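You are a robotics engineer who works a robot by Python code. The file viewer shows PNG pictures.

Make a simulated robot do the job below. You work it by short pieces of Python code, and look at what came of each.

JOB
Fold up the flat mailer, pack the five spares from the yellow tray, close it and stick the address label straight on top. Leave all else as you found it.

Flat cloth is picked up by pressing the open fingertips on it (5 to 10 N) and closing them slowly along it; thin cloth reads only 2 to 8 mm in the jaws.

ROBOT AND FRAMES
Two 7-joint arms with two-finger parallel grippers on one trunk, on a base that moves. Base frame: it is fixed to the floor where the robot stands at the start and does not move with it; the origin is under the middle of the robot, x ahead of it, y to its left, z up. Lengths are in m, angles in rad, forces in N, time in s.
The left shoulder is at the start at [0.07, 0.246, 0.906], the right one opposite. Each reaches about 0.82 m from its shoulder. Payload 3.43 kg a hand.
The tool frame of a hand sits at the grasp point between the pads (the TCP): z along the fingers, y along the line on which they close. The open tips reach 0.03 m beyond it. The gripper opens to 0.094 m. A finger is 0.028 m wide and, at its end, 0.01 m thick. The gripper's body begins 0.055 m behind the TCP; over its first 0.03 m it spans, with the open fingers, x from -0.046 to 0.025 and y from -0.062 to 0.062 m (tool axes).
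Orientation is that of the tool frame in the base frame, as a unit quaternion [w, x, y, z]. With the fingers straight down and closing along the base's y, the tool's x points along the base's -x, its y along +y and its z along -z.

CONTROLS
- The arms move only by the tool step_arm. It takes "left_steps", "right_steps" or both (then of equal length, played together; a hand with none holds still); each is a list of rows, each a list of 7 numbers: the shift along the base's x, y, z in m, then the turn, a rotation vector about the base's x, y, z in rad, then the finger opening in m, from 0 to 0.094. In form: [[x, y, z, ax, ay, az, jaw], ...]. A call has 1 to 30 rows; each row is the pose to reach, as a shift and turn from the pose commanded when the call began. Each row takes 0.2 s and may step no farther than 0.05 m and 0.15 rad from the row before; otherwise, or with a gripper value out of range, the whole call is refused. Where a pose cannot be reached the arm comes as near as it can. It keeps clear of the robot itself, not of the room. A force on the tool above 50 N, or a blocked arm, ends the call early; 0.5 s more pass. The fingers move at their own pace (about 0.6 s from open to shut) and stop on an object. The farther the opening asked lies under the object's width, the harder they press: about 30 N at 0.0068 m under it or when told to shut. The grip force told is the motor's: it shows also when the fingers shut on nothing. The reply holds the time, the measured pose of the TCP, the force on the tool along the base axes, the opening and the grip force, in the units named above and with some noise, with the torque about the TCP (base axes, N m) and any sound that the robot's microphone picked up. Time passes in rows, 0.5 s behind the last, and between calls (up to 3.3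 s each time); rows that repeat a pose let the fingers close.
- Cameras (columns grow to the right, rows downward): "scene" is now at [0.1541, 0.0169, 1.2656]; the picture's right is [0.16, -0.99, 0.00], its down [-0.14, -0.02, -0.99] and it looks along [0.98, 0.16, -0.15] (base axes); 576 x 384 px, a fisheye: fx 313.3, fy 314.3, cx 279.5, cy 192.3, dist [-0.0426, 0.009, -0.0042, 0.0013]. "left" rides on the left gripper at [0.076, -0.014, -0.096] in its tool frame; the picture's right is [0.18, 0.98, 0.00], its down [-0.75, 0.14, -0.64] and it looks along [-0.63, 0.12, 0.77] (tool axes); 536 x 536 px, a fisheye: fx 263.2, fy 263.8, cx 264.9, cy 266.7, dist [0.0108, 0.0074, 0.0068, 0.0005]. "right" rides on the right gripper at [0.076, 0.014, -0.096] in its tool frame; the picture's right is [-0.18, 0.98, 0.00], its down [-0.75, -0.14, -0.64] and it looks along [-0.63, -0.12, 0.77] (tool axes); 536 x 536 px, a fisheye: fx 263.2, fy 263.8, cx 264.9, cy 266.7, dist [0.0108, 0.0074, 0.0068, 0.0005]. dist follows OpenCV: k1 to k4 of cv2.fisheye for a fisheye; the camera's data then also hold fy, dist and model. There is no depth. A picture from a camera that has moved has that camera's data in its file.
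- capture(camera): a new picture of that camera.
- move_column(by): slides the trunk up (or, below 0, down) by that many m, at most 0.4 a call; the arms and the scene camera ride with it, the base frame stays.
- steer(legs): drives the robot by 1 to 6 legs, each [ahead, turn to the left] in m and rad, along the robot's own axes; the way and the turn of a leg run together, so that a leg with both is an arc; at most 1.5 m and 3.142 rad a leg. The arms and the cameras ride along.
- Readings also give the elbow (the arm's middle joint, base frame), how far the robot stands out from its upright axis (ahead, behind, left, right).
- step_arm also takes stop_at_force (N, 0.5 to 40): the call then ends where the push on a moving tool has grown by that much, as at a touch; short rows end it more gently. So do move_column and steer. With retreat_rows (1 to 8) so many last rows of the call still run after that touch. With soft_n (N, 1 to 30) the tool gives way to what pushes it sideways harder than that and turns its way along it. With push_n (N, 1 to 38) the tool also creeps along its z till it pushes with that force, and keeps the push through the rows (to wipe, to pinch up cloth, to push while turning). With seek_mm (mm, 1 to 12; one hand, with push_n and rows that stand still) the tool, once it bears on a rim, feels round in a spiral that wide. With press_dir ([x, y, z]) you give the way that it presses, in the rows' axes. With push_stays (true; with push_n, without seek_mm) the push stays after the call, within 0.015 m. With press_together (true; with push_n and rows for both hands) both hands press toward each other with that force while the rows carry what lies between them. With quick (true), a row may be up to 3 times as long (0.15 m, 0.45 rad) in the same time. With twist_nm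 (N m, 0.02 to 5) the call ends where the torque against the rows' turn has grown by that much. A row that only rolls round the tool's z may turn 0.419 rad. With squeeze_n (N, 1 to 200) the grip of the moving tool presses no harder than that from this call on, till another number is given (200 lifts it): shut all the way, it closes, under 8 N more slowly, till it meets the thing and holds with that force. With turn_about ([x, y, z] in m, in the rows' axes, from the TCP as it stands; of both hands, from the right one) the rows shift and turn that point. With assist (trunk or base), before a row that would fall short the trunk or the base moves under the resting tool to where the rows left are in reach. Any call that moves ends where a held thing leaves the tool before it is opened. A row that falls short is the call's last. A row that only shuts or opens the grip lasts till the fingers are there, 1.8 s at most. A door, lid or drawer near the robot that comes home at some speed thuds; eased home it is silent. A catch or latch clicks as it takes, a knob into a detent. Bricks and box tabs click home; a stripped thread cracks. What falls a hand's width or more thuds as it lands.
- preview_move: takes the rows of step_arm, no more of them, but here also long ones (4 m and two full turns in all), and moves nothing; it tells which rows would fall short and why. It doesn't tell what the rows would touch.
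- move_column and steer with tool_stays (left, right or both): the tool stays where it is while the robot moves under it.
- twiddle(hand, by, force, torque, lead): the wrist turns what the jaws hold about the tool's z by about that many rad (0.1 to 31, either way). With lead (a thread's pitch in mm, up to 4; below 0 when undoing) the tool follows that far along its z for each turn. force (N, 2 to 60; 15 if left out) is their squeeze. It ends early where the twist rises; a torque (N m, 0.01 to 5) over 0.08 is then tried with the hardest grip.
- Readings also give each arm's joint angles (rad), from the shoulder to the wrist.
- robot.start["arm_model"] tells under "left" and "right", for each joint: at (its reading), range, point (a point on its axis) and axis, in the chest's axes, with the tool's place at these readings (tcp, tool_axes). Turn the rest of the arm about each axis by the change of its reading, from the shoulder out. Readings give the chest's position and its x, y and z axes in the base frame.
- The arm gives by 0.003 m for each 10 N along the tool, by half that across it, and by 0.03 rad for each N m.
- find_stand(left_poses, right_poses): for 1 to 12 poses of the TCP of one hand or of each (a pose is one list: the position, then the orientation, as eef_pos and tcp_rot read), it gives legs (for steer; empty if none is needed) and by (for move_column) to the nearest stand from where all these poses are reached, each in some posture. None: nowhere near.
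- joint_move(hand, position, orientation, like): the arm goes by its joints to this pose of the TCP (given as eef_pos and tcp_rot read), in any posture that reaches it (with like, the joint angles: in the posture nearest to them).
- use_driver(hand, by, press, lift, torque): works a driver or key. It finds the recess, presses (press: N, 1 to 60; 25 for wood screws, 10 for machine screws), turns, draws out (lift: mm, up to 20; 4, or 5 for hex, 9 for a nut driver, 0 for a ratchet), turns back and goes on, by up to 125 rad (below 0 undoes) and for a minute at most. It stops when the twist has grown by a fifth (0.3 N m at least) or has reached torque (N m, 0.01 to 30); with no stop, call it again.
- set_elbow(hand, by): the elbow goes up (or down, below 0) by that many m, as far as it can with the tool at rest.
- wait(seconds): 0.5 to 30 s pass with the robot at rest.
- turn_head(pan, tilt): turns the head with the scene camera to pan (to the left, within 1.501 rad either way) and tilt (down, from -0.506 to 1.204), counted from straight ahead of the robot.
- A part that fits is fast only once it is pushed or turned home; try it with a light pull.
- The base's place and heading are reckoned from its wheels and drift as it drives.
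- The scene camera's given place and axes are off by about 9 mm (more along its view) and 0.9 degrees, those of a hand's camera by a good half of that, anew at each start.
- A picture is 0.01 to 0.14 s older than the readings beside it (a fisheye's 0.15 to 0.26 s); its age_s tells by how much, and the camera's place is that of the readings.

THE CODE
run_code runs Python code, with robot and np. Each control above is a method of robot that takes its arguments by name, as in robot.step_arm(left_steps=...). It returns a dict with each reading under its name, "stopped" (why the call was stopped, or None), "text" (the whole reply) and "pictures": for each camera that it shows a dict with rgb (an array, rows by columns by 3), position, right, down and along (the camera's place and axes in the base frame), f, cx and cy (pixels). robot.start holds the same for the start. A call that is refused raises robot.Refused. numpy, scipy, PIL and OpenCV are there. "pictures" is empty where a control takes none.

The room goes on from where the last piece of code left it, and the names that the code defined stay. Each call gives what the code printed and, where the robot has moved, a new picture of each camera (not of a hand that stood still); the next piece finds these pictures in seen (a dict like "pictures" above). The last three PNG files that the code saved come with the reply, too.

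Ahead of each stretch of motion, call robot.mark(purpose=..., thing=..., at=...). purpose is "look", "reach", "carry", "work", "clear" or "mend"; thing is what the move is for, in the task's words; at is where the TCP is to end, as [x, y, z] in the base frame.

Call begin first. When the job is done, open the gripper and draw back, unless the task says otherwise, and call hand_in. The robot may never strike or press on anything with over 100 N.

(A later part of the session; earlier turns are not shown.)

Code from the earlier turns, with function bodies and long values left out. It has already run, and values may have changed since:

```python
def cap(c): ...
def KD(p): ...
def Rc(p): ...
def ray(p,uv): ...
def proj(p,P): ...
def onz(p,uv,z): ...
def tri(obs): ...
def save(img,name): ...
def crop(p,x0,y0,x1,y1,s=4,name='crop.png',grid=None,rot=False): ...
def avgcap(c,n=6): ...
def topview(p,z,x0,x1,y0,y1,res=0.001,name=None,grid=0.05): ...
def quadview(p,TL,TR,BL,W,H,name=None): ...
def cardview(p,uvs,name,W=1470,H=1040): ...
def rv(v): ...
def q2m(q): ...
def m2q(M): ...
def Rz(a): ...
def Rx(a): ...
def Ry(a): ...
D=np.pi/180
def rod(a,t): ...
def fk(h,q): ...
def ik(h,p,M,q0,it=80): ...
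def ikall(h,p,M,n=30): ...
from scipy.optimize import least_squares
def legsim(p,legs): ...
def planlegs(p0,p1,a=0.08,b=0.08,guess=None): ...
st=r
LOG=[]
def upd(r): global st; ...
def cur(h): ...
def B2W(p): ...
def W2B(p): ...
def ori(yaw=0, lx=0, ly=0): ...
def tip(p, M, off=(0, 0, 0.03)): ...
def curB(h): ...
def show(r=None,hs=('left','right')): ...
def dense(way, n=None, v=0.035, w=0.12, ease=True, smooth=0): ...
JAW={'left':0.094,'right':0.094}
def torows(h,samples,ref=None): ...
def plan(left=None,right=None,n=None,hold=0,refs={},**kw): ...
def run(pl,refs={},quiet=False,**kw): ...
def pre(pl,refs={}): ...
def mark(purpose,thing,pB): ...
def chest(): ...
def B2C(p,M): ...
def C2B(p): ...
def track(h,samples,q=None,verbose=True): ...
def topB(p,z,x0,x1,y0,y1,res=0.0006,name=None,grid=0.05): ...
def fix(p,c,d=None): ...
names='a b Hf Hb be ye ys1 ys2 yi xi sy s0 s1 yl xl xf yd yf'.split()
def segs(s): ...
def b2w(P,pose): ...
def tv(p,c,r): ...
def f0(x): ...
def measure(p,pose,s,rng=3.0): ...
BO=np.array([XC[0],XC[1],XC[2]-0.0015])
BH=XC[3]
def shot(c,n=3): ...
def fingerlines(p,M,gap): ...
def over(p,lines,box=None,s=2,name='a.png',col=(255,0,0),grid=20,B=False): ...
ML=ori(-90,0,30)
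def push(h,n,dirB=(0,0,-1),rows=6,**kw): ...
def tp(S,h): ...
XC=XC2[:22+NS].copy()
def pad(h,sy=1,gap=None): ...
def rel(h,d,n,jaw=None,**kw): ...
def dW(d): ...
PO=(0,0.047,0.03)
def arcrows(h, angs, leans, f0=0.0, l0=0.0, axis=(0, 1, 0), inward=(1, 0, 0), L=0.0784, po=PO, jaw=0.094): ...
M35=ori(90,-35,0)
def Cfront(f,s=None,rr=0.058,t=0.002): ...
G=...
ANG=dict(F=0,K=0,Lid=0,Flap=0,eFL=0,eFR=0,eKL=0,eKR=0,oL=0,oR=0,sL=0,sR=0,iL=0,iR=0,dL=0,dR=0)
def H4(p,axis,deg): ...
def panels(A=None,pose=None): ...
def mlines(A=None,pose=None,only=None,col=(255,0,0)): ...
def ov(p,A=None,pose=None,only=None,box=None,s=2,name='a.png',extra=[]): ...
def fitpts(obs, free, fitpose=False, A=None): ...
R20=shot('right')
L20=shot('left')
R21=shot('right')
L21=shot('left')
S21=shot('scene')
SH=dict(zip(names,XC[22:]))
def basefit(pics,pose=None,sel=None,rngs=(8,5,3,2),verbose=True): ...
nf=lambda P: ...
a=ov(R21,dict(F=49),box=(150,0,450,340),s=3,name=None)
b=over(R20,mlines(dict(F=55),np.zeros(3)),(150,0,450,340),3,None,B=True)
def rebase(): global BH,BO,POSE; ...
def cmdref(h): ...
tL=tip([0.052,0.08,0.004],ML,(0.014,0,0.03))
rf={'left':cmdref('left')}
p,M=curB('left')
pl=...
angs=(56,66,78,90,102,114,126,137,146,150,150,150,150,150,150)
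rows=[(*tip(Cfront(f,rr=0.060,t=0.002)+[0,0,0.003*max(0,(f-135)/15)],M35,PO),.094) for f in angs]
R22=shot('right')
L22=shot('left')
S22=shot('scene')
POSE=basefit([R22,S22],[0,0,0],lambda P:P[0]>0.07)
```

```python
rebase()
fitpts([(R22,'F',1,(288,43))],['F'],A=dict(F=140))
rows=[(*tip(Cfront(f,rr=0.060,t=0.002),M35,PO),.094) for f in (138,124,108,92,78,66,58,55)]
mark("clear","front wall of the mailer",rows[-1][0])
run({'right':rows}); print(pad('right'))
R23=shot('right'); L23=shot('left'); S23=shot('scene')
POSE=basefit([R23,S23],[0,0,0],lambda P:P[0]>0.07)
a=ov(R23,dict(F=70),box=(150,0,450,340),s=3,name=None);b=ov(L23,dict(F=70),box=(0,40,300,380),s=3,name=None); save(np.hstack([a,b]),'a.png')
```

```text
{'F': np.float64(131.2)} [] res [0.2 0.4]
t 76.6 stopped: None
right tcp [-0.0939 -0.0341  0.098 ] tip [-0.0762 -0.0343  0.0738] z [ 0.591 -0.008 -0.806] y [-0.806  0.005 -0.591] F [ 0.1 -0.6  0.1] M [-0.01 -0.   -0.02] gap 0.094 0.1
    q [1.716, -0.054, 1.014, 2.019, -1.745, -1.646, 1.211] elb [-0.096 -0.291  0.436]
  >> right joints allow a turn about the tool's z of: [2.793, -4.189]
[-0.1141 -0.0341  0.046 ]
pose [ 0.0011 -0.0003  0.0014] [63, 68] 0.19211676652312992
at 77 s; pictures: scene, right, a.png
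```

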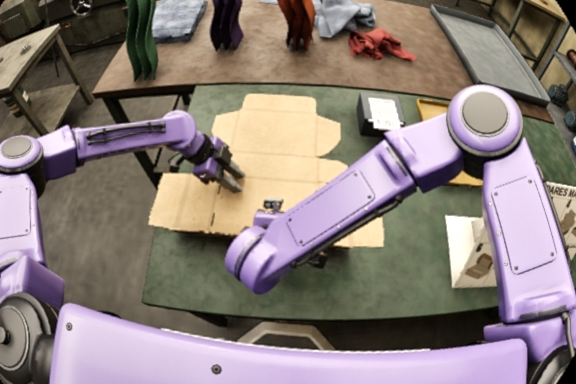

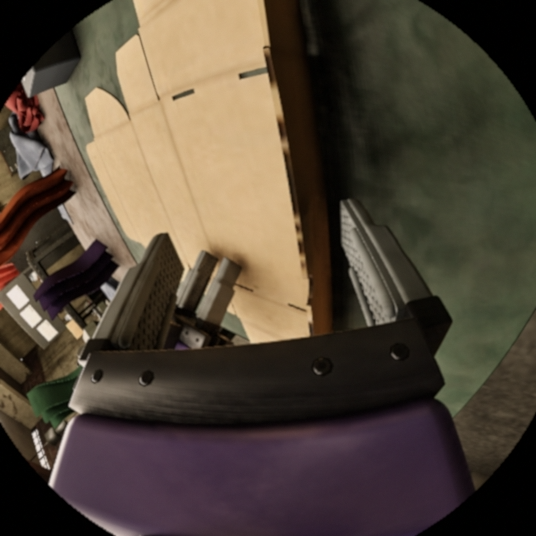

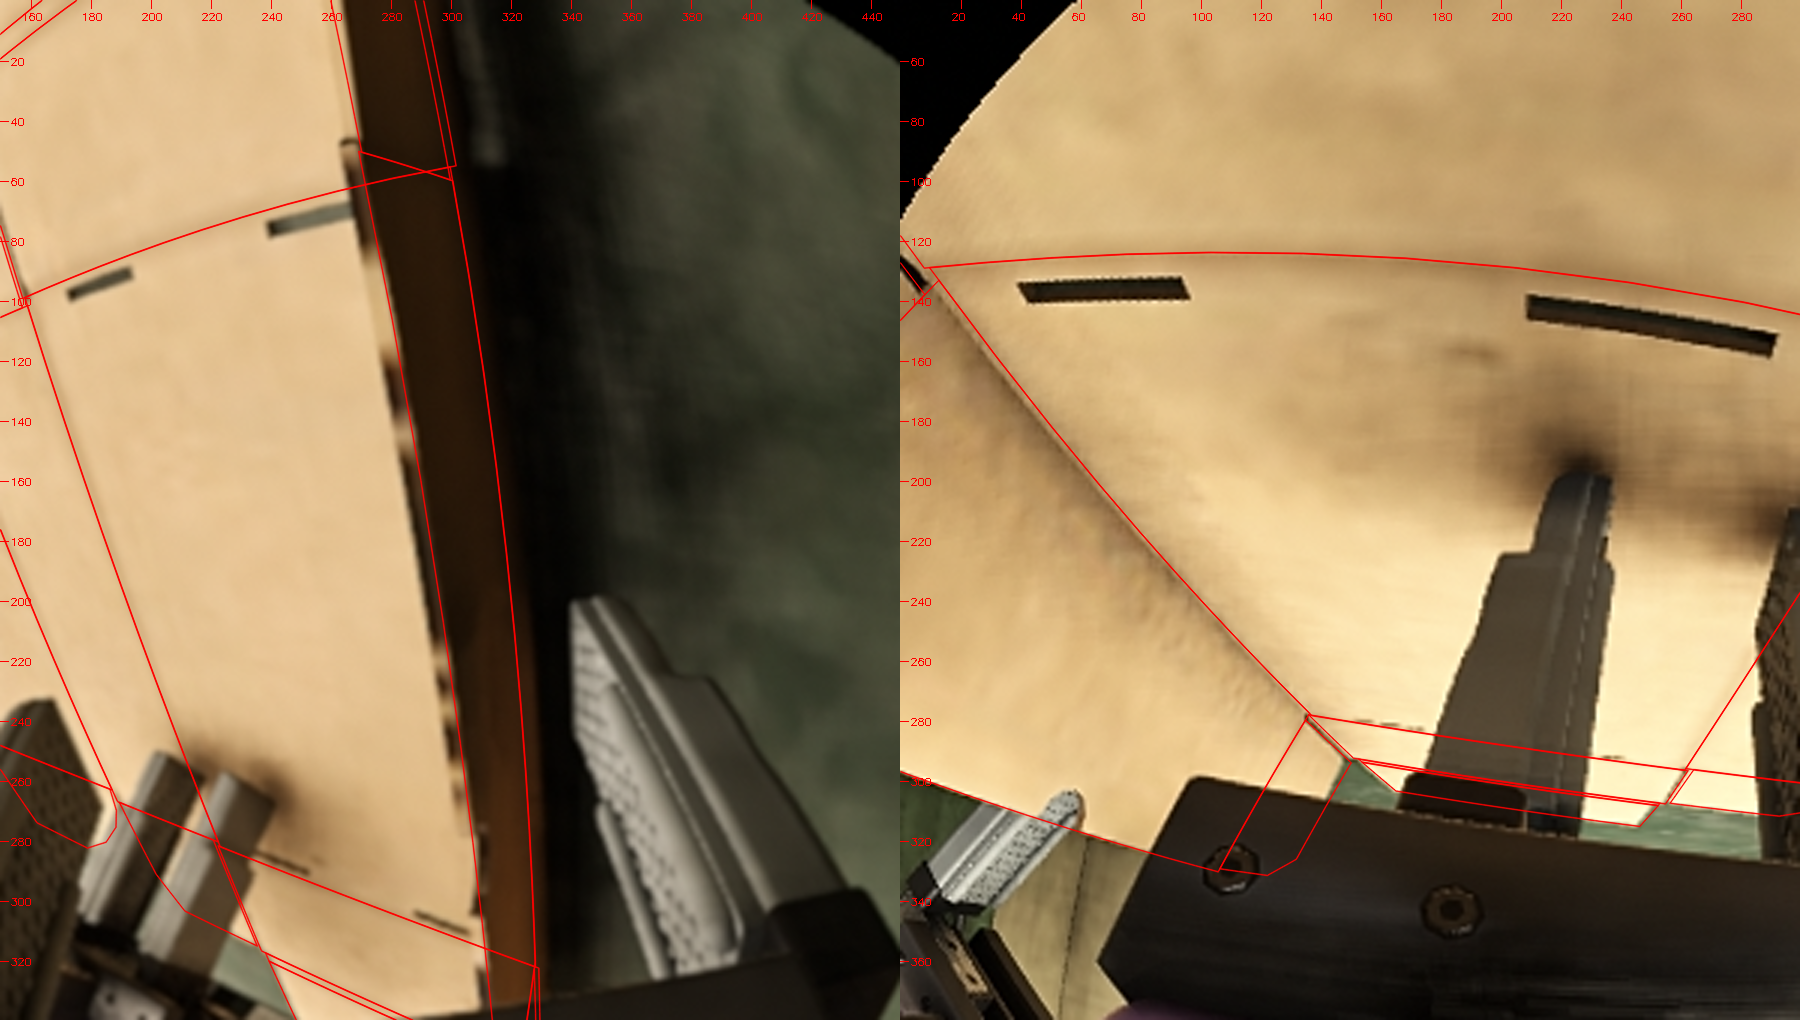

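```python
a=ov(L22,dict(F=140),box=(0,80,260,340),s=4,name=None,only=['F','eFL','base','eFR']);b=crop(L22,0,80,260,340,4,None); save(np.hstack([a,b]),'a.png')
ov(S22,dict(F=140),box=(140,150,400,270),s=6,name='b.png',only=['F','eFL','eFR','base'])
```

```text
at 77 s; pictures: b.png
```

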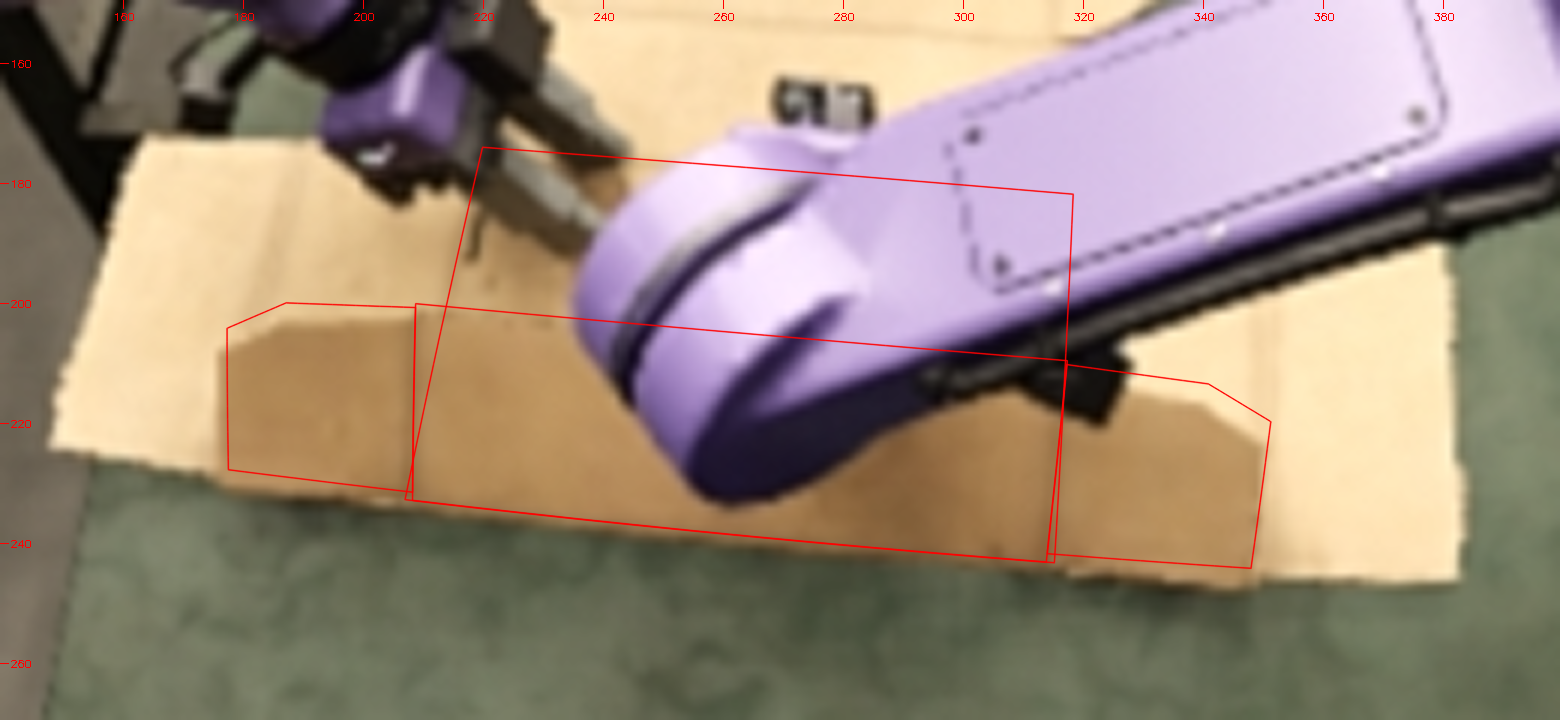

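```python
rebase(); ANG['F']=71
def Ry_lid(f): return rv(np.array([0,-1,0])*f*D)
def lidpose(f,dx=0.,r=0.168,Yt=0.128,pitch=12,yaw=20,gap=0.094,off=0.0):
    # lower pad's tip on the lid's outer face at radius r
    M0=Rz(yaw*D)@ori(0,0,90-pitch); Q=Ry_lid(f); M=Q@M0
    c=np.array([G.a+dx,0,0.002])+Q@np.array([r,Yt,-0.002-off])
    return c-M@np.array([0,gap/2,0.03]),M,gap
for dx in (-0.10,-0.12):
  for yaw in (0,15,30):
    print('dx',dx,'yaw',yaw)
    way=[(*curB('left'),.03),(np.array([0.08+dx,0.17,0.09]),ori(-50,0,50),.07),lidpose(3,dx,yaw=yaw,Yt=0.2,off=-0.004)]
    s=dense(way)+[lidpose(f,dx,yaw=yaw*max(0,1-f/60),pitch=12*max(0,1-f/60)) for f in range(5,141,9)]
    o=track('left',s,verbose=False)
    for i in (len(s)-17,len(s)-16,len(s)-11,len(s)-6,len(s)-1): print('  ',o[i][0].round(2),'%.4f'%o[i][1],C2B(fk('left',o[i][0])[2][3]).round(2),C2B(fk('left',o[i][0])[2][5]).round(2))
print(C2B(np.zeros(3)), W2B([0.6768,-0.1685,1.0725]),W2B([0.5315,-0.1364,0.80]))
```

```text
dx -0.1 yaw 0
   [ 1.14  0.54  0.87  0.34  1.11 -2.   -0.06] 0.0344 [-0.16  0.29  0.29] [0.1  0.4  0.11]
   [ 1.15  0.43  0.9   0.35  1.08 -1.91 -0.11] 0.0106 [-0.15  0.26  0.28] [0.13 0.33 0.1 ]
   [ 1.52  0.95  0.85  1.29  0.88 -1.6  -1.14] 0.0000 [-0.2   0.38  0.38] [0.05 0.35 0.16]
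   [ 1.58  1.37  0.82  1.79  0.56 -1.43 -2.04] 0.0000 [-0.31  0.44  0.39] [-0.08  0.35  0.17]
   [ 0.23  1.4   1.93  1.79  0.34 -1.42 -2.99] 0.0001 [-0.36  0.44  0.34] [-0.18  0.35  0.08]
dx -0.1 yaw 15
   [ 1.08  0.67  1.29  0.53  0.73 -1.67 -0.15] 0.0001 [-0.18  0.32  0.29] [0.09 0.4  0.1 ]
   [ 1.13  0.7   1.26  0.81  0.66 -1.4  -0.34] 0.0000 [-0.18  0.33  0.3 ] [0.09 0.33 0.1 ]
   [ 1.16  1.05  1.39  1.3   0.58 -1.53 -1.02] 0.0000 [-0.23  0.4   0.34] [0.04 0.35 0.16]
   [ 1.03  1.42  1.43  1.79  0.43 -1.42 -1.94] 0.0000 [-0.33  0.44  0.37] [-0.08  0.35  0.17]
   [ 0.23  1.4   1.93  1.79  0.34 -1.42 -2.99] 0.0001 [-0.36  0.44  0.34] [-0.18  0.35  0.08]
dx -0.1 yaw 30
   [ 1.1   0.92  1.29  1.02  0.71 -1.14 -0.47] 0.0002 [-0.22  0.37  0.31] [0.04 0.38 0.1 ]
   [ 1.09  0.87  1.31  1.14  0.7  -1.01 -0.61] 0.0001 [-0.21  0.36  0.31] [0.05 0.31 0.09]
   [ 1.11  1.06  1.45  1.31  0.59 -1.52 -1.04] 0.0000 [-0.24  0.4   0.33] [0.04 0.35 0.15]
   [ 0.99  1.42  1.47  1.79  0.42 -1.42 -1.94] 0.0000 [-0.33  0.44  0.37] [-0.08  0.35  0.17]
   [ 0.23  1.4   1.93  1.79  0.34 -1.42 -2.99] 0.0001 [-0.36  0.44  0.34] [-0.18  0.35  0.08]
dx -0.12 yaw 0
   [ 1.04  0.44  0.97  0.1   1.18 -2.2   0.1 ] 0.0201 [-0.16  0.26  0.26] [0.1  0.4  0.11]
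   [ 1.04  0.3   0.98  0.04  1.18 -2.15  0.07] 0.0034 [-0.15  0.22  0.25] [0.13 0.34 0.1 ]
   [ 1.04  0.35  1.56  0.04  1.29 -2.85 -0.12] 0.0815 [-0.15  0.23  0.27] [0.12 0.36 0.11]
   [ 0.87  0.35  1.4   0.04  1.46 -2.85 -1.08] 0.1822 [-0.18  0.23  0.23] [0.06 0.36 0.03]
   [ 0.52  0.35  1.39  0.04  1.47 -2.85 -2.21] 0.1761 [-0.25  0.23  0.16] [-0.09  0.36 -0.1 ]
dx -0.12 yaw 15
   [ 1.12  0.79  1.23  0.75  0.71 -1.55 -0.25] 0.0000 [-0.19  0.35  0.3 ] [0.07 0.4  0.1 ]
   [ 1.15  0.79  1.22  0.96  0.66 -1.33 -0.41] 0.0000 [-0.19  0.35  0.31] [0.07 0.33 0.1 ]
   [ 1.17  1.11  1.36  1.39  0.57 -1.5  -1.06] 0.0000 [-0.25  0.41  0.35] [0.02 0.35 0.16]
   [ 1.05  1.47  1.37  1.85  0.42 -1.4  -1.98] 0.0000 [-0.34  0.45  0.38] [-0.1   0.35  0.17]
   [-0.16  1.41  2.31  1.83  0.29 -1.42 -2.99] 0.0001 [-0.38  0.44  0.34] [-0.2   0.35  0.08]
dx -0.12 yaw 30
   [ 1.11  0.99  1.25  1.13  0.73 -1.11 -0.54] 0.0002 [-0.23  0.39  0.32] [0.02 0.38 0.1 ]
   [ 1.1   0.93  1.28  1.24  0.73 -0.98 -0.68] 0.0001 [-0.22  0.38  0.32] [0.03 0.31 0.09]
   [ 1.12  1.12  1.4   1.4   0.6  -1.49 -1.09] 0.0000 [-0.25  0.41  0.34] [0.02 0.35 0.15]
   [ 1.02  1.47  1.41  1.85  0.42 -1.4  -1.97] 0.0000 [-0.34  0.45  0.38] [-0.1   0.35  0.17]
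   [-0.16  1.41  2.31  1.83  0.29 -1.42 -2.99] 0.0001 [-0.38  0.44  0.34] [-0.2   0.35  0.08]
[-0.4579 -0.0854  0.4103] [-0.0159 -0.4736  0.2719] [-0.1647 -0.4728 -0.0006]
at 77 s; pictures: none, as the robot has not moved
```

```python
M19=ori(90,-19,0); w=np.array([-np.cos(71*D),0,np.sin(71*D)]); nrm=np.array([-np.sin(71*D),0,-np.cos(71*D)])
gR=np.array([-G.a,-0.034,0.002])+0.068*w+0.001*nrm
mark("reach","front wall of the mailer",gR)
rf={'left':cmdref('left')}; p,M=curB('left')
pl=plan(left=[(p+[0,0.002,0.02],ML,.03),(np.array([0.04,0.15,0.10]),ori(-65,0,42),.06)],right=[(gR+0.004*w,M19,.06),(gR,M19,.03)],refs=rf,v=0.03)
run(pl,refs=rf,quiet=True)
def grip(h,jaw=0.0,**kw):
    r=upd(robot.step_arm(**{h+'_steps':[[0,0,0,0,0,0,jaw]]},**kw)); JAW[h]=jaw; show(r,(h,)); return r
grip('right')
DX=-0.11; Q=Rx(4.5*D); ax=np.array([0,-0.287,0]); p,M=curB('right')
pre_L=lidpose(2,DX,yaw=25,Yt=0.215,off=0.0,r=0.175); pre_L=(pre_L[0]+[0,0,0.015],pre_L[1],.094)
print('L lower pad',pre_L[0]+pre_L[1]@np.array(PO))
pl=plan(left=[(np.array([0.07,0.21,0.10]),ori(-25,-8,62),.094),pre_L],right=[(p+[DX*.8,0,0.001],M,0),(ax+Q@(p-ax)+[DX,0,0.001],Q@M,0)])
pre(pl)
```

```text
t 79.8 stopped: None
right tcp [-0.105  -0.0331  0.065 ] tip [-0.0954 -0.0331  0.0366] z [ 0.323  0.001 -0.946] y [-0.946 -0.    -0.323] F [-0.4  0.1 -0.6] M [-0.02 -0.    0.03] gap 0.0071 29.9
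    q [1.62, 0.042, 1.059, 1.937, -1.637, -1.436, 0.897] elb [-0.092 -0.319  0.408]
  >> right joints allow a turn about the tool's z of: [2.094, -3.84]
L lower pad [0.1466 0.215  0.0211]
every row is in reach
at 80 s; pictures: scene, right, left
```

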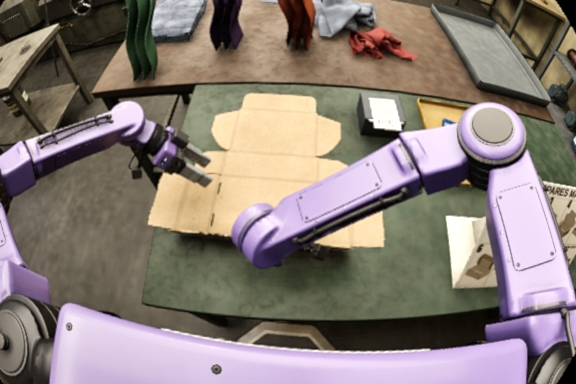

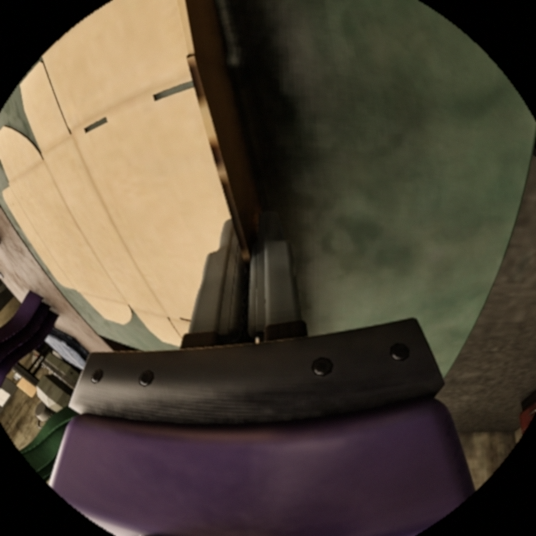

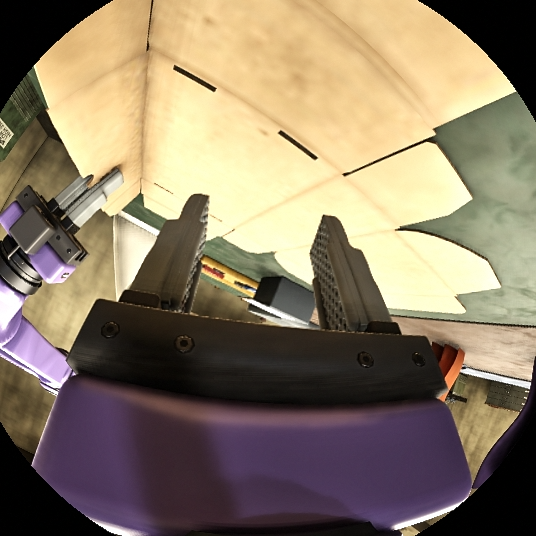

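```python
mark("carry","mailer, nearer and tipped to get a finger under its lid",pl['right'][-1][0])
run(pl)
L24=shot('left'); S24=shot('scene'); R24=shot('right')
T=np.array([DX,0,0,0.287*np.sin(4.5*D),4.5*D,0.0])
ov(L24,pose=T,name='a.png'); ov(S24,pose=T,box=(100,100,420,330),s=4,name='b.png')
```

```text
t 83.1 stopped: None
left tcp [0.1375 0.2322 0.0714] tip [0.1501 0.2056 0.0657] z [ 0.421 -0.887 -0.188] y [-0.057  0.181 -0.982] F [ 0.2 -1.2 -1. ] M [-0.01  0.02 -0.02] gap 0.092 0.1
    q [1.143, 0.895, 1.241, 0.911, 0.709, -1.323, -0.33] elb [-0.205  0.368  0.316]
right tcp [-0.2126 -0.0378  0.0869] tip [-0.2031 -0.0358  0.0585] z [ 0.319  0.066 -0.946] y [-0.948  0.018 -0.318] F [-0.5  0.1 -1. ] M [-0.13  0.    0.01] gap 0.0071 29.5
    q [1.662, -0.052, 1.068, 2.213, -1.66, -1.545, 1.299] elb [-0.096 -0.293  0.423]
  >> left joints allow a turn about the tool's z of: [2.793, -3.316] | right joints allow a turn about the tool's z of: [1.571, -4.189]
at 83 s; pictures: scene, right, left, a.png, b.png
```

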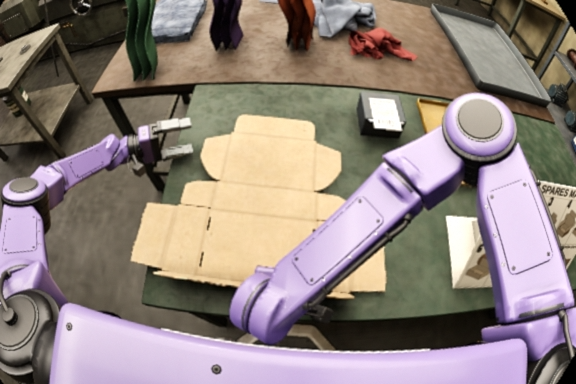

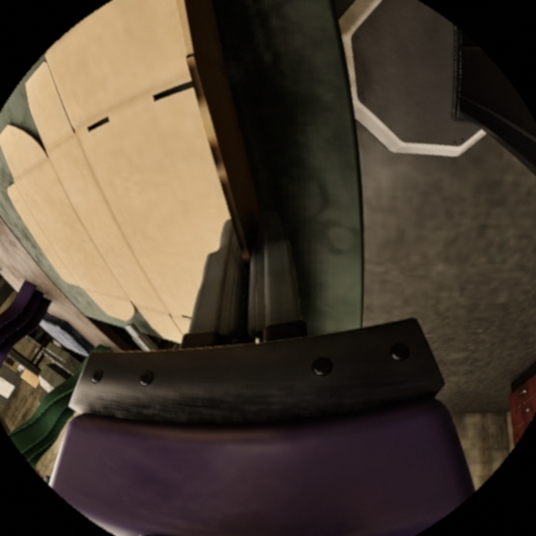

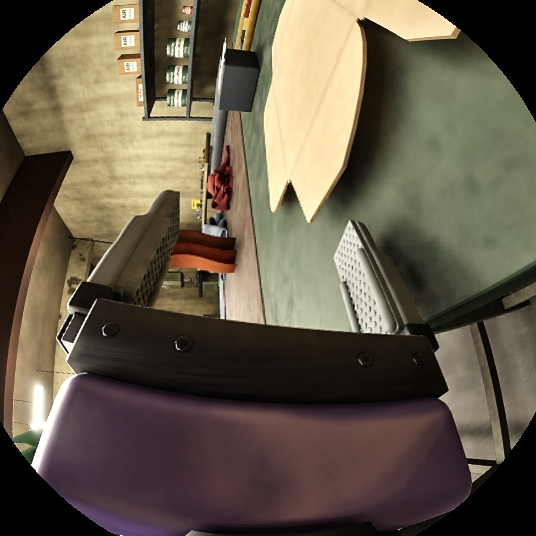

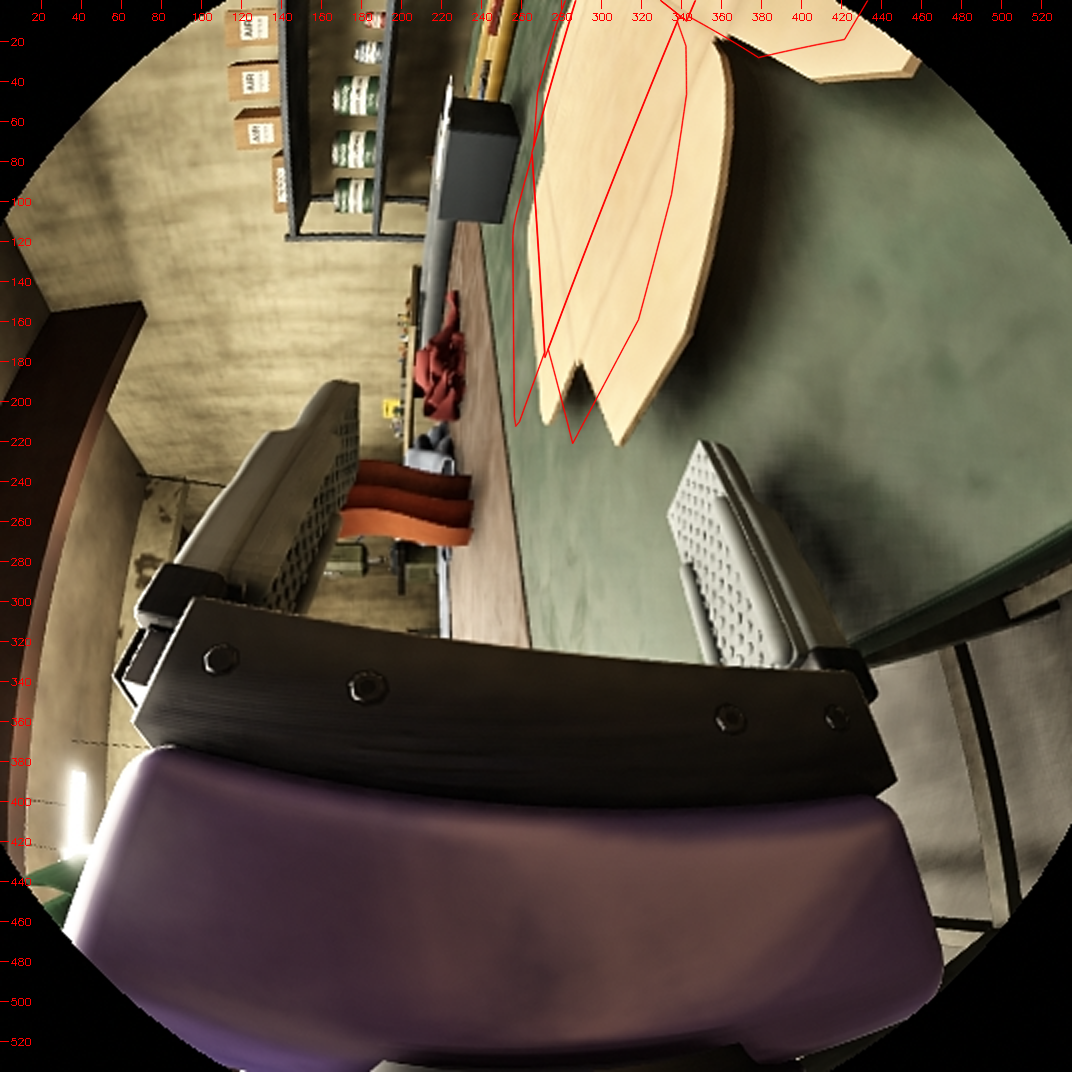

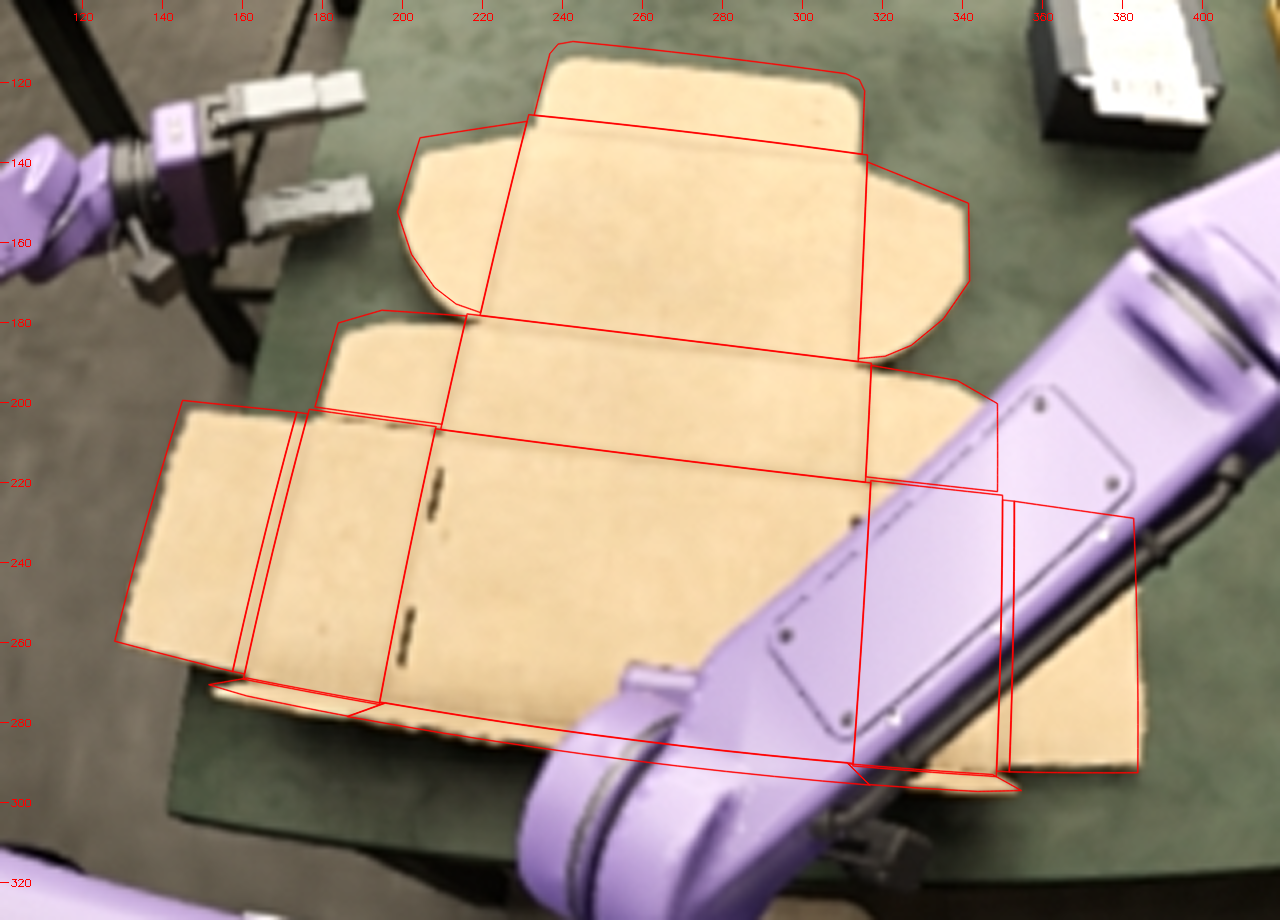

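```python
def triB(obs):
    X,res=tri(obs); return W2B(X).round(4),res
print('flap far corner',triB([(L24,(309,221)),(S24,(204.5,138))]))
print('flap near corner',triB([(L24,(344,165)),(S24,(200,154))]))
print('ear corner',triB([(L24,(453,35)),(S24,(185.5,182.5))]))
print('pad',pad('left'))
```

```text
flap far corner (array([0.1779, 0.1852, 0.0235]), [[-1.4, 1.2], [0.2, 0.5]])
flap near corner (array([0.1218, 0.1839, 0.0242]), [[-3.6, 2.5], [0.1, 1.0]])
ear corner (array([0.033 , 0.201 , 0.0273]), [[-3.5, 1.7], [-0.2, 0.5]])
pad [0.1475 0.2139 0.0206]
at 83 s; pictures: none, as the robot has not moved
```

```python
p,M=curB('left'); c0=pad('left')
mark("reach","lid of the mailer, under its left flap",tip([0.153,0.148,0.0125],M,PO)[0])
run(plan(left=[(*tip([0.149,0.202,0.013],M,PO),.094),(*tip([0.153,0.146,0.0125],M,PO),.094)],v=0.02)); print(pad('left'))
L25=shot('left'); save(L25['rgb'],'a.png')
```

```text
t 84.6 stopped: None
left tcp [0.1435 0.1649 0.0659] tip [0.1562 0.1383 0.0601] z [ 0.421 -0.887 -0.191] y [-0.058  0.184 -0.981] F [-0.1  0.3 -0.2] M [0.02 0.02 0.01] gap 0.0921 0.1
    q [1.161, 0.855, 1.229, 1.056, 0.686, -1.11, -0.457] elb [-0.195  0.36   0.316]
  >> left joints allow a turn about the tool's z of: [2.967, -3.491]
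[0.1535 0.1468 0.015 ]
at 85 s; pictures: scene, left, a.png
```

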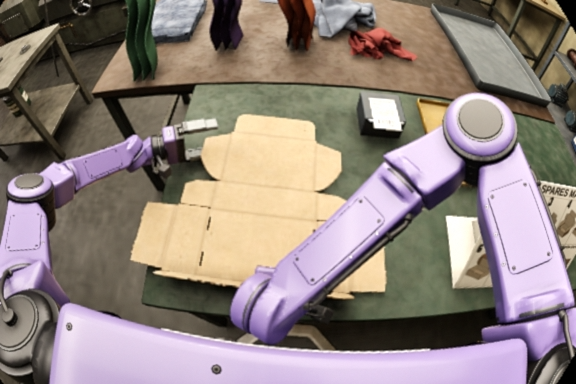

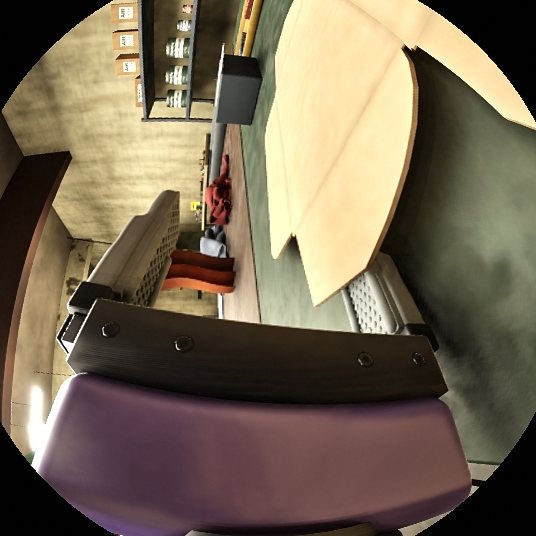

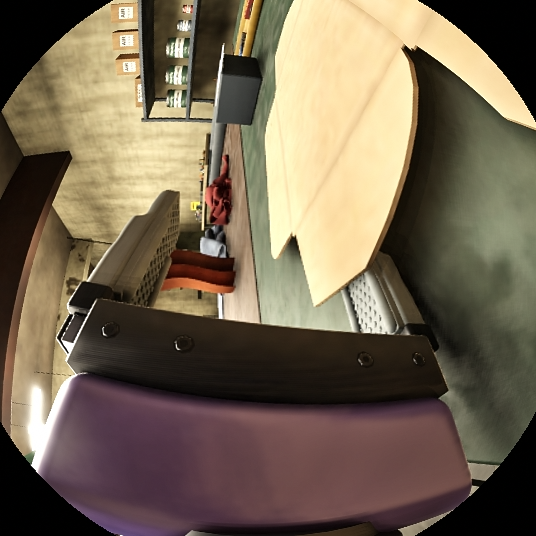

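```python
MRh=ori(90,0,-30)
g0=gR+[DX+0.002,0,0.001]
mark("carry","mailer, down onto the table",g0)
run(plan(right=[(g0,M19,0)],n=3,ease=False),quiet=True)
hR=tip([DX-0.015,-0.06,0.008],MRh,(0.014,0,0.03))
mark("work","mailer base, hold it down",hR[0])
p,M=curB('right')
rows=[(p,M,.025),(p+0.012*w,M,.035)]+dense([(p+0.012*w,M,.035),(p+0.055*w+[0.005,0,0],ori(90,-15,-4),.04),(np.array([DX-0.075,-0.05,0.128]),ori(90,-8,-14),.04),(np.array([DX-0.025,-0.062,0.09]),ori(90,-2,-25),.045),(*hR,.045)],v=0.03)
run({'right':rows},quiet=True)
push('right',28,push_stays=True,rows=6)
S26=shot('scene'); R26=shot('right'); L26=shot('left')
POSE=basefit([R26,S26],[DX,0,0],lambda P:-0.07<P[0]<0.1)
ov(S26,box=(100,100,420,330),s=4,name='b.png'); print(pad('left'))
```

```text
t 87.9 stopped: None
right tcp [-0.2133 -0.0374  0.0421] tip [-0.2034 -0.0356  0.0138] z [ 0.327  0.058 -0.943] y [-0.945  0.02  -0.327] F [0.4 0.2 0. ] M [ 0.01 -0.03 -0.02] gap 0.045 0.1
    q [1.587, -0.112, 0.962, 2.128, -1.775, -1.492, 1.319] elb [-0.097 -0.275  0.394]
  >> right joints allow a turn about the tool's z of: [1.745, -4.189]
pose [-0.1038  0.0016 -0.0214] [8, 36] 0.4305475165681556
[0.152  0.1471 0.0136]
at 88 s; pictures: scene, right, b.png
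```

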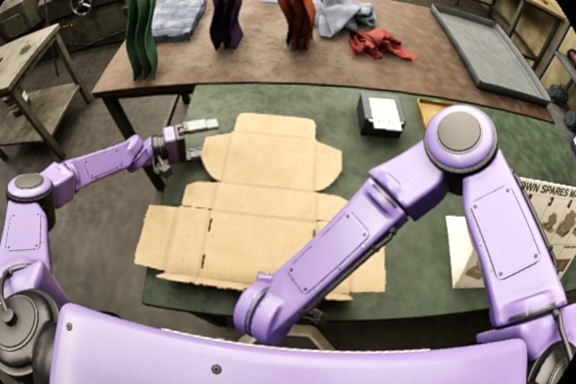

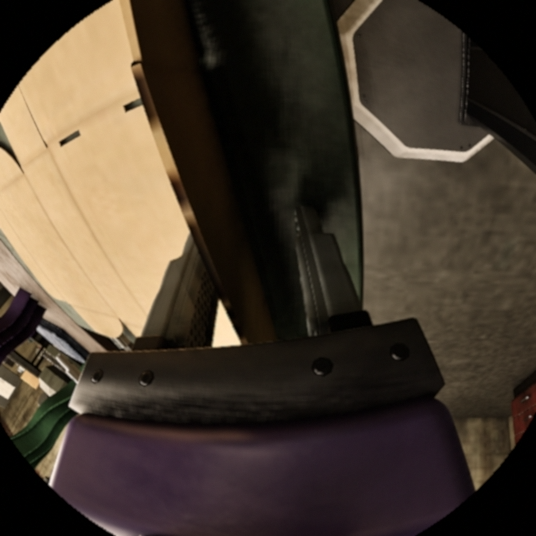

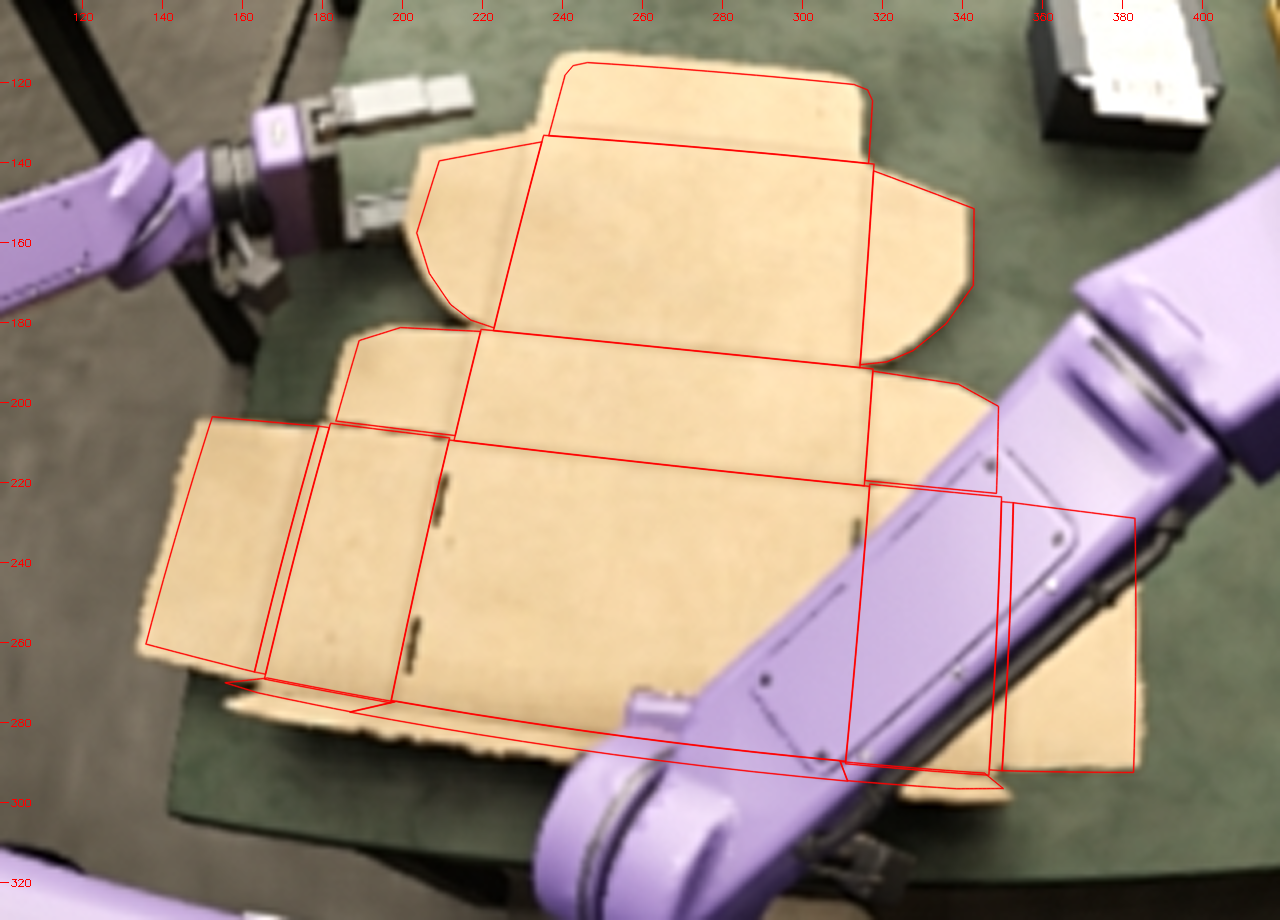

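```python
for l in LOG[-4:]:
    show(l,('right',)); print()
ov(R26,name='a.png',box=(60,0,460,350),s=3)
```

```text
t 84.6 stopped: None
right tcp [-0.2124 -0.0379  0.0868] tip [-0.2029 -0.0359  0.0584] z [ 0.319  0.066 -0.946] y [-0.948  0.021 -0.318] F [-0.5  0.4 -0.7] M [-0.08  0.03 -0.08] gap 0.0071 29.9
    q [1.662, -0.051, 1.066, 2.213, -1.663, -1.543, 1.3] elb [-0.098 -0.293  0.418]
  >> left joints allow a turn about the tool's z of: [2.967, -3.491]

t 85.0 stopped: None
right tcp [-0.2123 -0.0375  0.0836] tip [-0.2028 -0.0355  0.0552] z [ 0.318  0.066 -0.946] y [-0.948  0.019 -0.318] F [ 0.5 -0.2  0.4] M [-0.06 -0.   -0.05] gap 0.0071 30.0
    q [1.658, -0.051, 1.065, 2.211, -1.667, -1.539, 1.299] elb [-0.098 -0.293  0.418]
  >> right hand out of reach, approached as far as the arm can: row 1 (row 1: the arm would meet the robot's body; short by 0.005 m and 0.017 rad) | right joints allow a turn about the tool's z of: [1.571, 0.0]

t 86.1 stopped: None
right tcp [-0.2135 -0.0374  0.0848] tip [-0.2036 -0.0356  0.0565] z [ 0.327  0.058 -0.943] y [-0.945  0.02  -0.327] F [-0.1  0.4 -0.2] M [ 0.01 -0.03  0.  ] gap 0.0348 0.1
    q [1.663, -0.068, 1.063, 2.208, -1.658, -1.552, 1.311] elb [-0.098 -0.288  0.422]
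  >> right hand out of reach, approached as far as the arm can: row 2 (row 2: the arm would meet the robot's body; short by 0.012 m and 0.0 rad) | right joints allow a turn about the tool's z of: [1.571, 0.0]

t 87.9 stopped: None
right tcp [-0.2133 -0.0374  0.0421] tip [-0.2034 -0.0356  0.0138] z [ 0.327  0.058 -0.943] y [-0.945  0.02  -0.327] F [0.4 0.2 0. ] M [ 0.01 -0.03 -0.02] gap 0.045 0.1
    q [1.587, -0.112, 0.962, 2.128, -1.775, -1.492, 1.319] elb [-0.097 -0.275  0.394]
  >> right joints allow a turn about the tool's z of: [1.745, -4.189]
at 88 s; pictures: a.png
```

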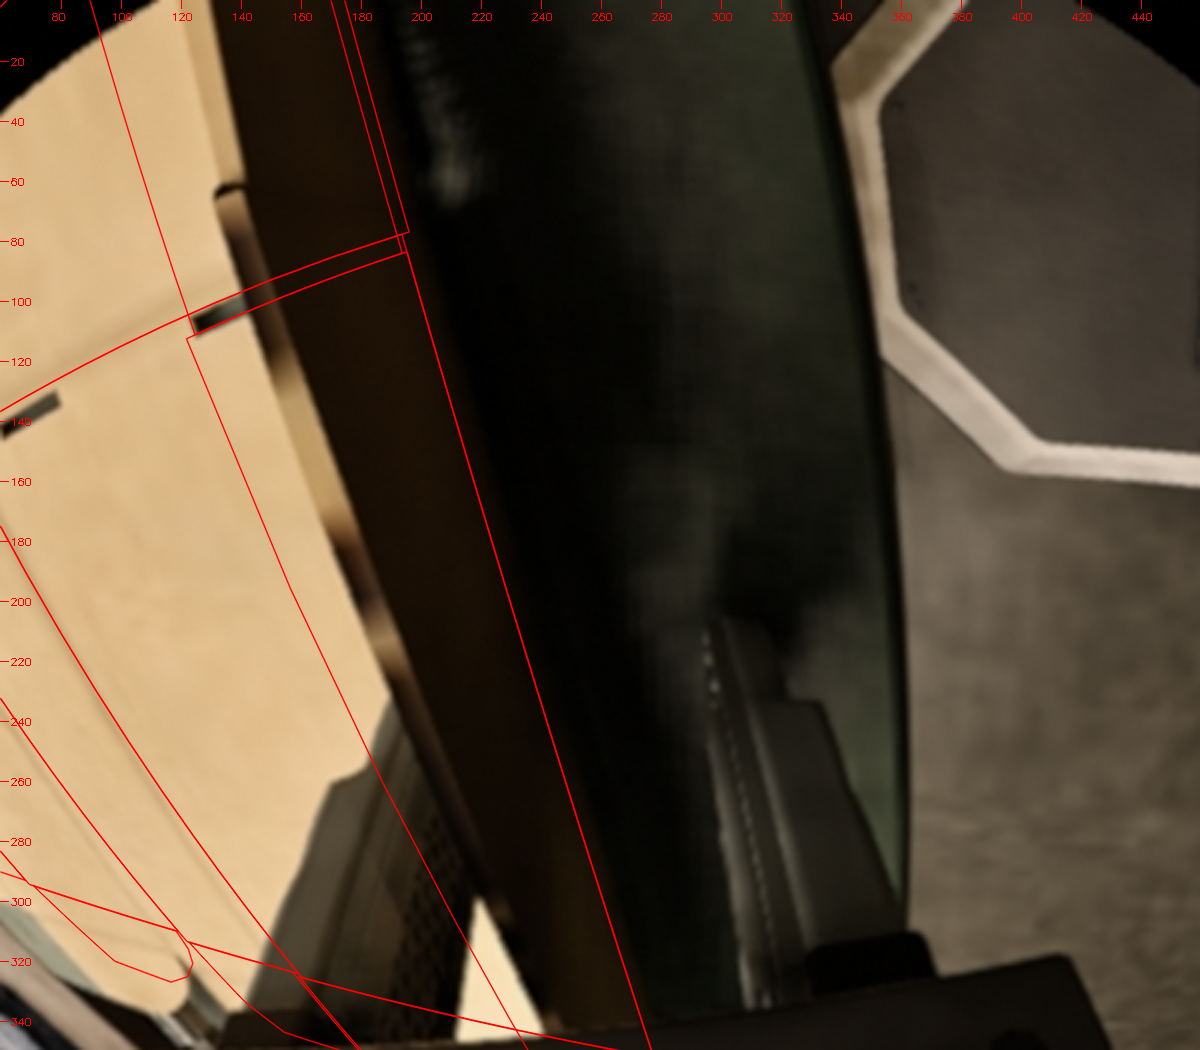

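```python
class Short(Exception): pass
def run(pl,refs={},quiet=False,ok=False,**kw):
    a={h+'_steps':torows(h,s,refs.get(h)) for h,s in pl.items()}
    r=upd(robot.step_arm(**a,**kw))
    for h,s in pl.items(): JAW[h]=s[-1][2]
    bad='out of reach' in r['text'] or (r['stopped'] and not ('as much as was asked' in r['stopped']))
    if not quiet or bad: show(r,tuple(pl))
    if bad and not ok: raise Short()
    return r
def chk(pl,refs={}):
    r=robot.preview_move(**{h+'_steps':torows(h,s,refs.get(h)) for h,s in pl.items()})
    if 'every row is in reach' not in r['text']: print(r['text']); raise Short()
p,M=curB('right')
hR=tip([-0.105-0.012,-0.06,0.012],MRh,(0.014,0,0.03))
way=[(p+[0.002,0,0.02],ori(90,-15,-3),.05),(np.array([-0.205,-0.042,0.095]),ori(90,-8,-6),.05),(np.array([-0.198,-0.048,0.128]),ori(90,-4,-10),.045),(np.array([-0.145,-0.058,0.125]),ori(90,0,-20),.045),(np.array([-0.12,-0.063,0.085]),ori(90,0,-27),.045),(*hR,.045)]
pl=plan(right=way,v=0.03); pre(pl); track('right',pl['right'])
```

```text
every row is in reach
right 0 [ 1.61 -0.07  1.01  2.14 -1.71 -1.47  1.25] err 0.0000 elb [-0.1  -0.29  0.4 ]
right 1 [ 1.65  0.05  1.09  2.19 -1.62 -1.39  1.09] err 0.0001 elb [-0.09 -0.32  0.42]
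right 2 [ 1.68  0.17  1.15  2.24 -1.55 -1.33  0.96] err 0.0000 elb [-0.09 -0.36  0.43]
right 3 [ 1.67  0.3   1.19  2.26 -1.53 -1.26  0.82] err 0.0000 elb [-0.1  -0.39  0.43]
right 4 [ 1.61  0.43  1.21  2.23 -1.55 -1.15  0.62] err 0.0001 elb [-0.11 -0.43  0.41]
right 5 [ 1.54  0.51  1.21  2.19 -1.61 -1.05  0.46] err 0.0001 elb [-0.12 -0.45  0.39]
right 6 [ 1.46  0.57  1.2   2.14 -1.69 -0.93  0.34] err 0.0000 elb [-0.13 -0.46  0.37]
right 7 [ 1.38  0.57  1.18  2.08 -1.78 -0.85  0.28] err 0.0000 elb [-0.13 -0.47  0.35]
right 8 [ 1.34  0.58  1.17  2.05 -1.82 -0.8   0.25] err 0.0000 elb [-0.14 -0.47  0.34]
at 88 s; pictures: scene
```

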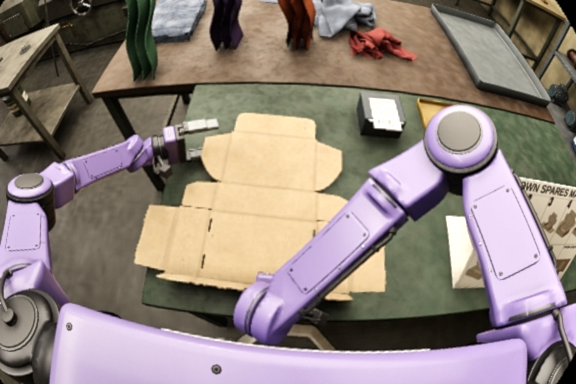

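```python
CARD=np.array([[0.5315,-0.1364,0.80],[0.6768,-0.1685,1.0725],[0.58,-0.585,1.078],[0.435,-0.553,0.80]])
def carddist(P):
    u,v=np.meshgrid(np.linspace(0,1,12),np.linspace(0,1,18)); u=u.reshape(-1,1); v=v.reshape(-1,1)
    C=(1-v)*((1-u)*CARD[0]+u*CARD[1])+v*((1-u)*CARD[3]+u*CARD[2])
    return np.linalg.norm(np.atleast_2d(P)[:,None]-C[None],axis=2).min()
def armpts(h,q):
    c,A=chest(); P,M,pts,_=fk(h,q); K=[pts[1],pts[3],pts[5],P]
    return np.concatenate([np.linspace(a,b,10) for a,b in zip(K[:-1],K[1:])])@A.T+c
def cardchk(pl,h='right'):
    o=track(h,pl[h],verbose=False); d=min(carddist(armpts(h,q)) for q,e in o); print('card clearance from arm axis %.3f'%d,'max ik err %.4f'%max(e for q,e in o)); return d
cardchk(pl)
mark("mend","mailer base, hold it down",hR[0])
run(pl)
push('right',28,push_stays=True,rows=6)
S27=shot('scene'); R27=shot('right'); L27=shot('left')
POSE=basefit([R27,S27],[-0.104,0,0],lambda P:-0.07<P[0]<0.1)
ov(S27,box=(100,100,420,330),s=4,name='b.png'); ov(R27,name='a.png'); print(pad('left'))
```

```text
card clearance from arm axis 0.135 max ik err 0.0001
t 90.1 stopped: None
right tcp [-0.1158 -0.0633  0.045 ] tip [-0.1159 -0.0483  0.019 ] z [-0.006  0.498 -0.867] y [-1.    -0.006  0.004] F [-0.  -0.3  0. ] M [-0.03 -0.03  0.03] gap 0.0451 0.0
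    q [1.342, 0.579, 1.173, 2.047, -1.798, -0.805, 0.222] elb [-0.138 -0.469  0.34 ]
  >> right joints allow a turn about the tool's z of: [2.793, -4.538]
t 91.5 stopped: None
right tcp [-0.1158 -0.0634  0.0348] tip [-0.1159 -0.0479  0.0091] z [-0.002  0.515 -0.857] y [-1.    -0.006 -0.002] F [ 1.4 -3.3 27.8] M [-0.    0.07  0.05] gap 0.0451 0.1
    q [1.318, 0.576, 1.161, 2.019, -1.831, -0.761, 0.199] elb [-0.138 -0.467  0.332]
  >> right joints allow a turn about the tool's z of: [2.967, -4.363]
pose [-0.1072  0.0003  0.003 ] [4, 40] 0.277884055921899
[0.1519 0.1473 0.0134]
at 92 s; pictures: scene, right, b.png, a.png
```

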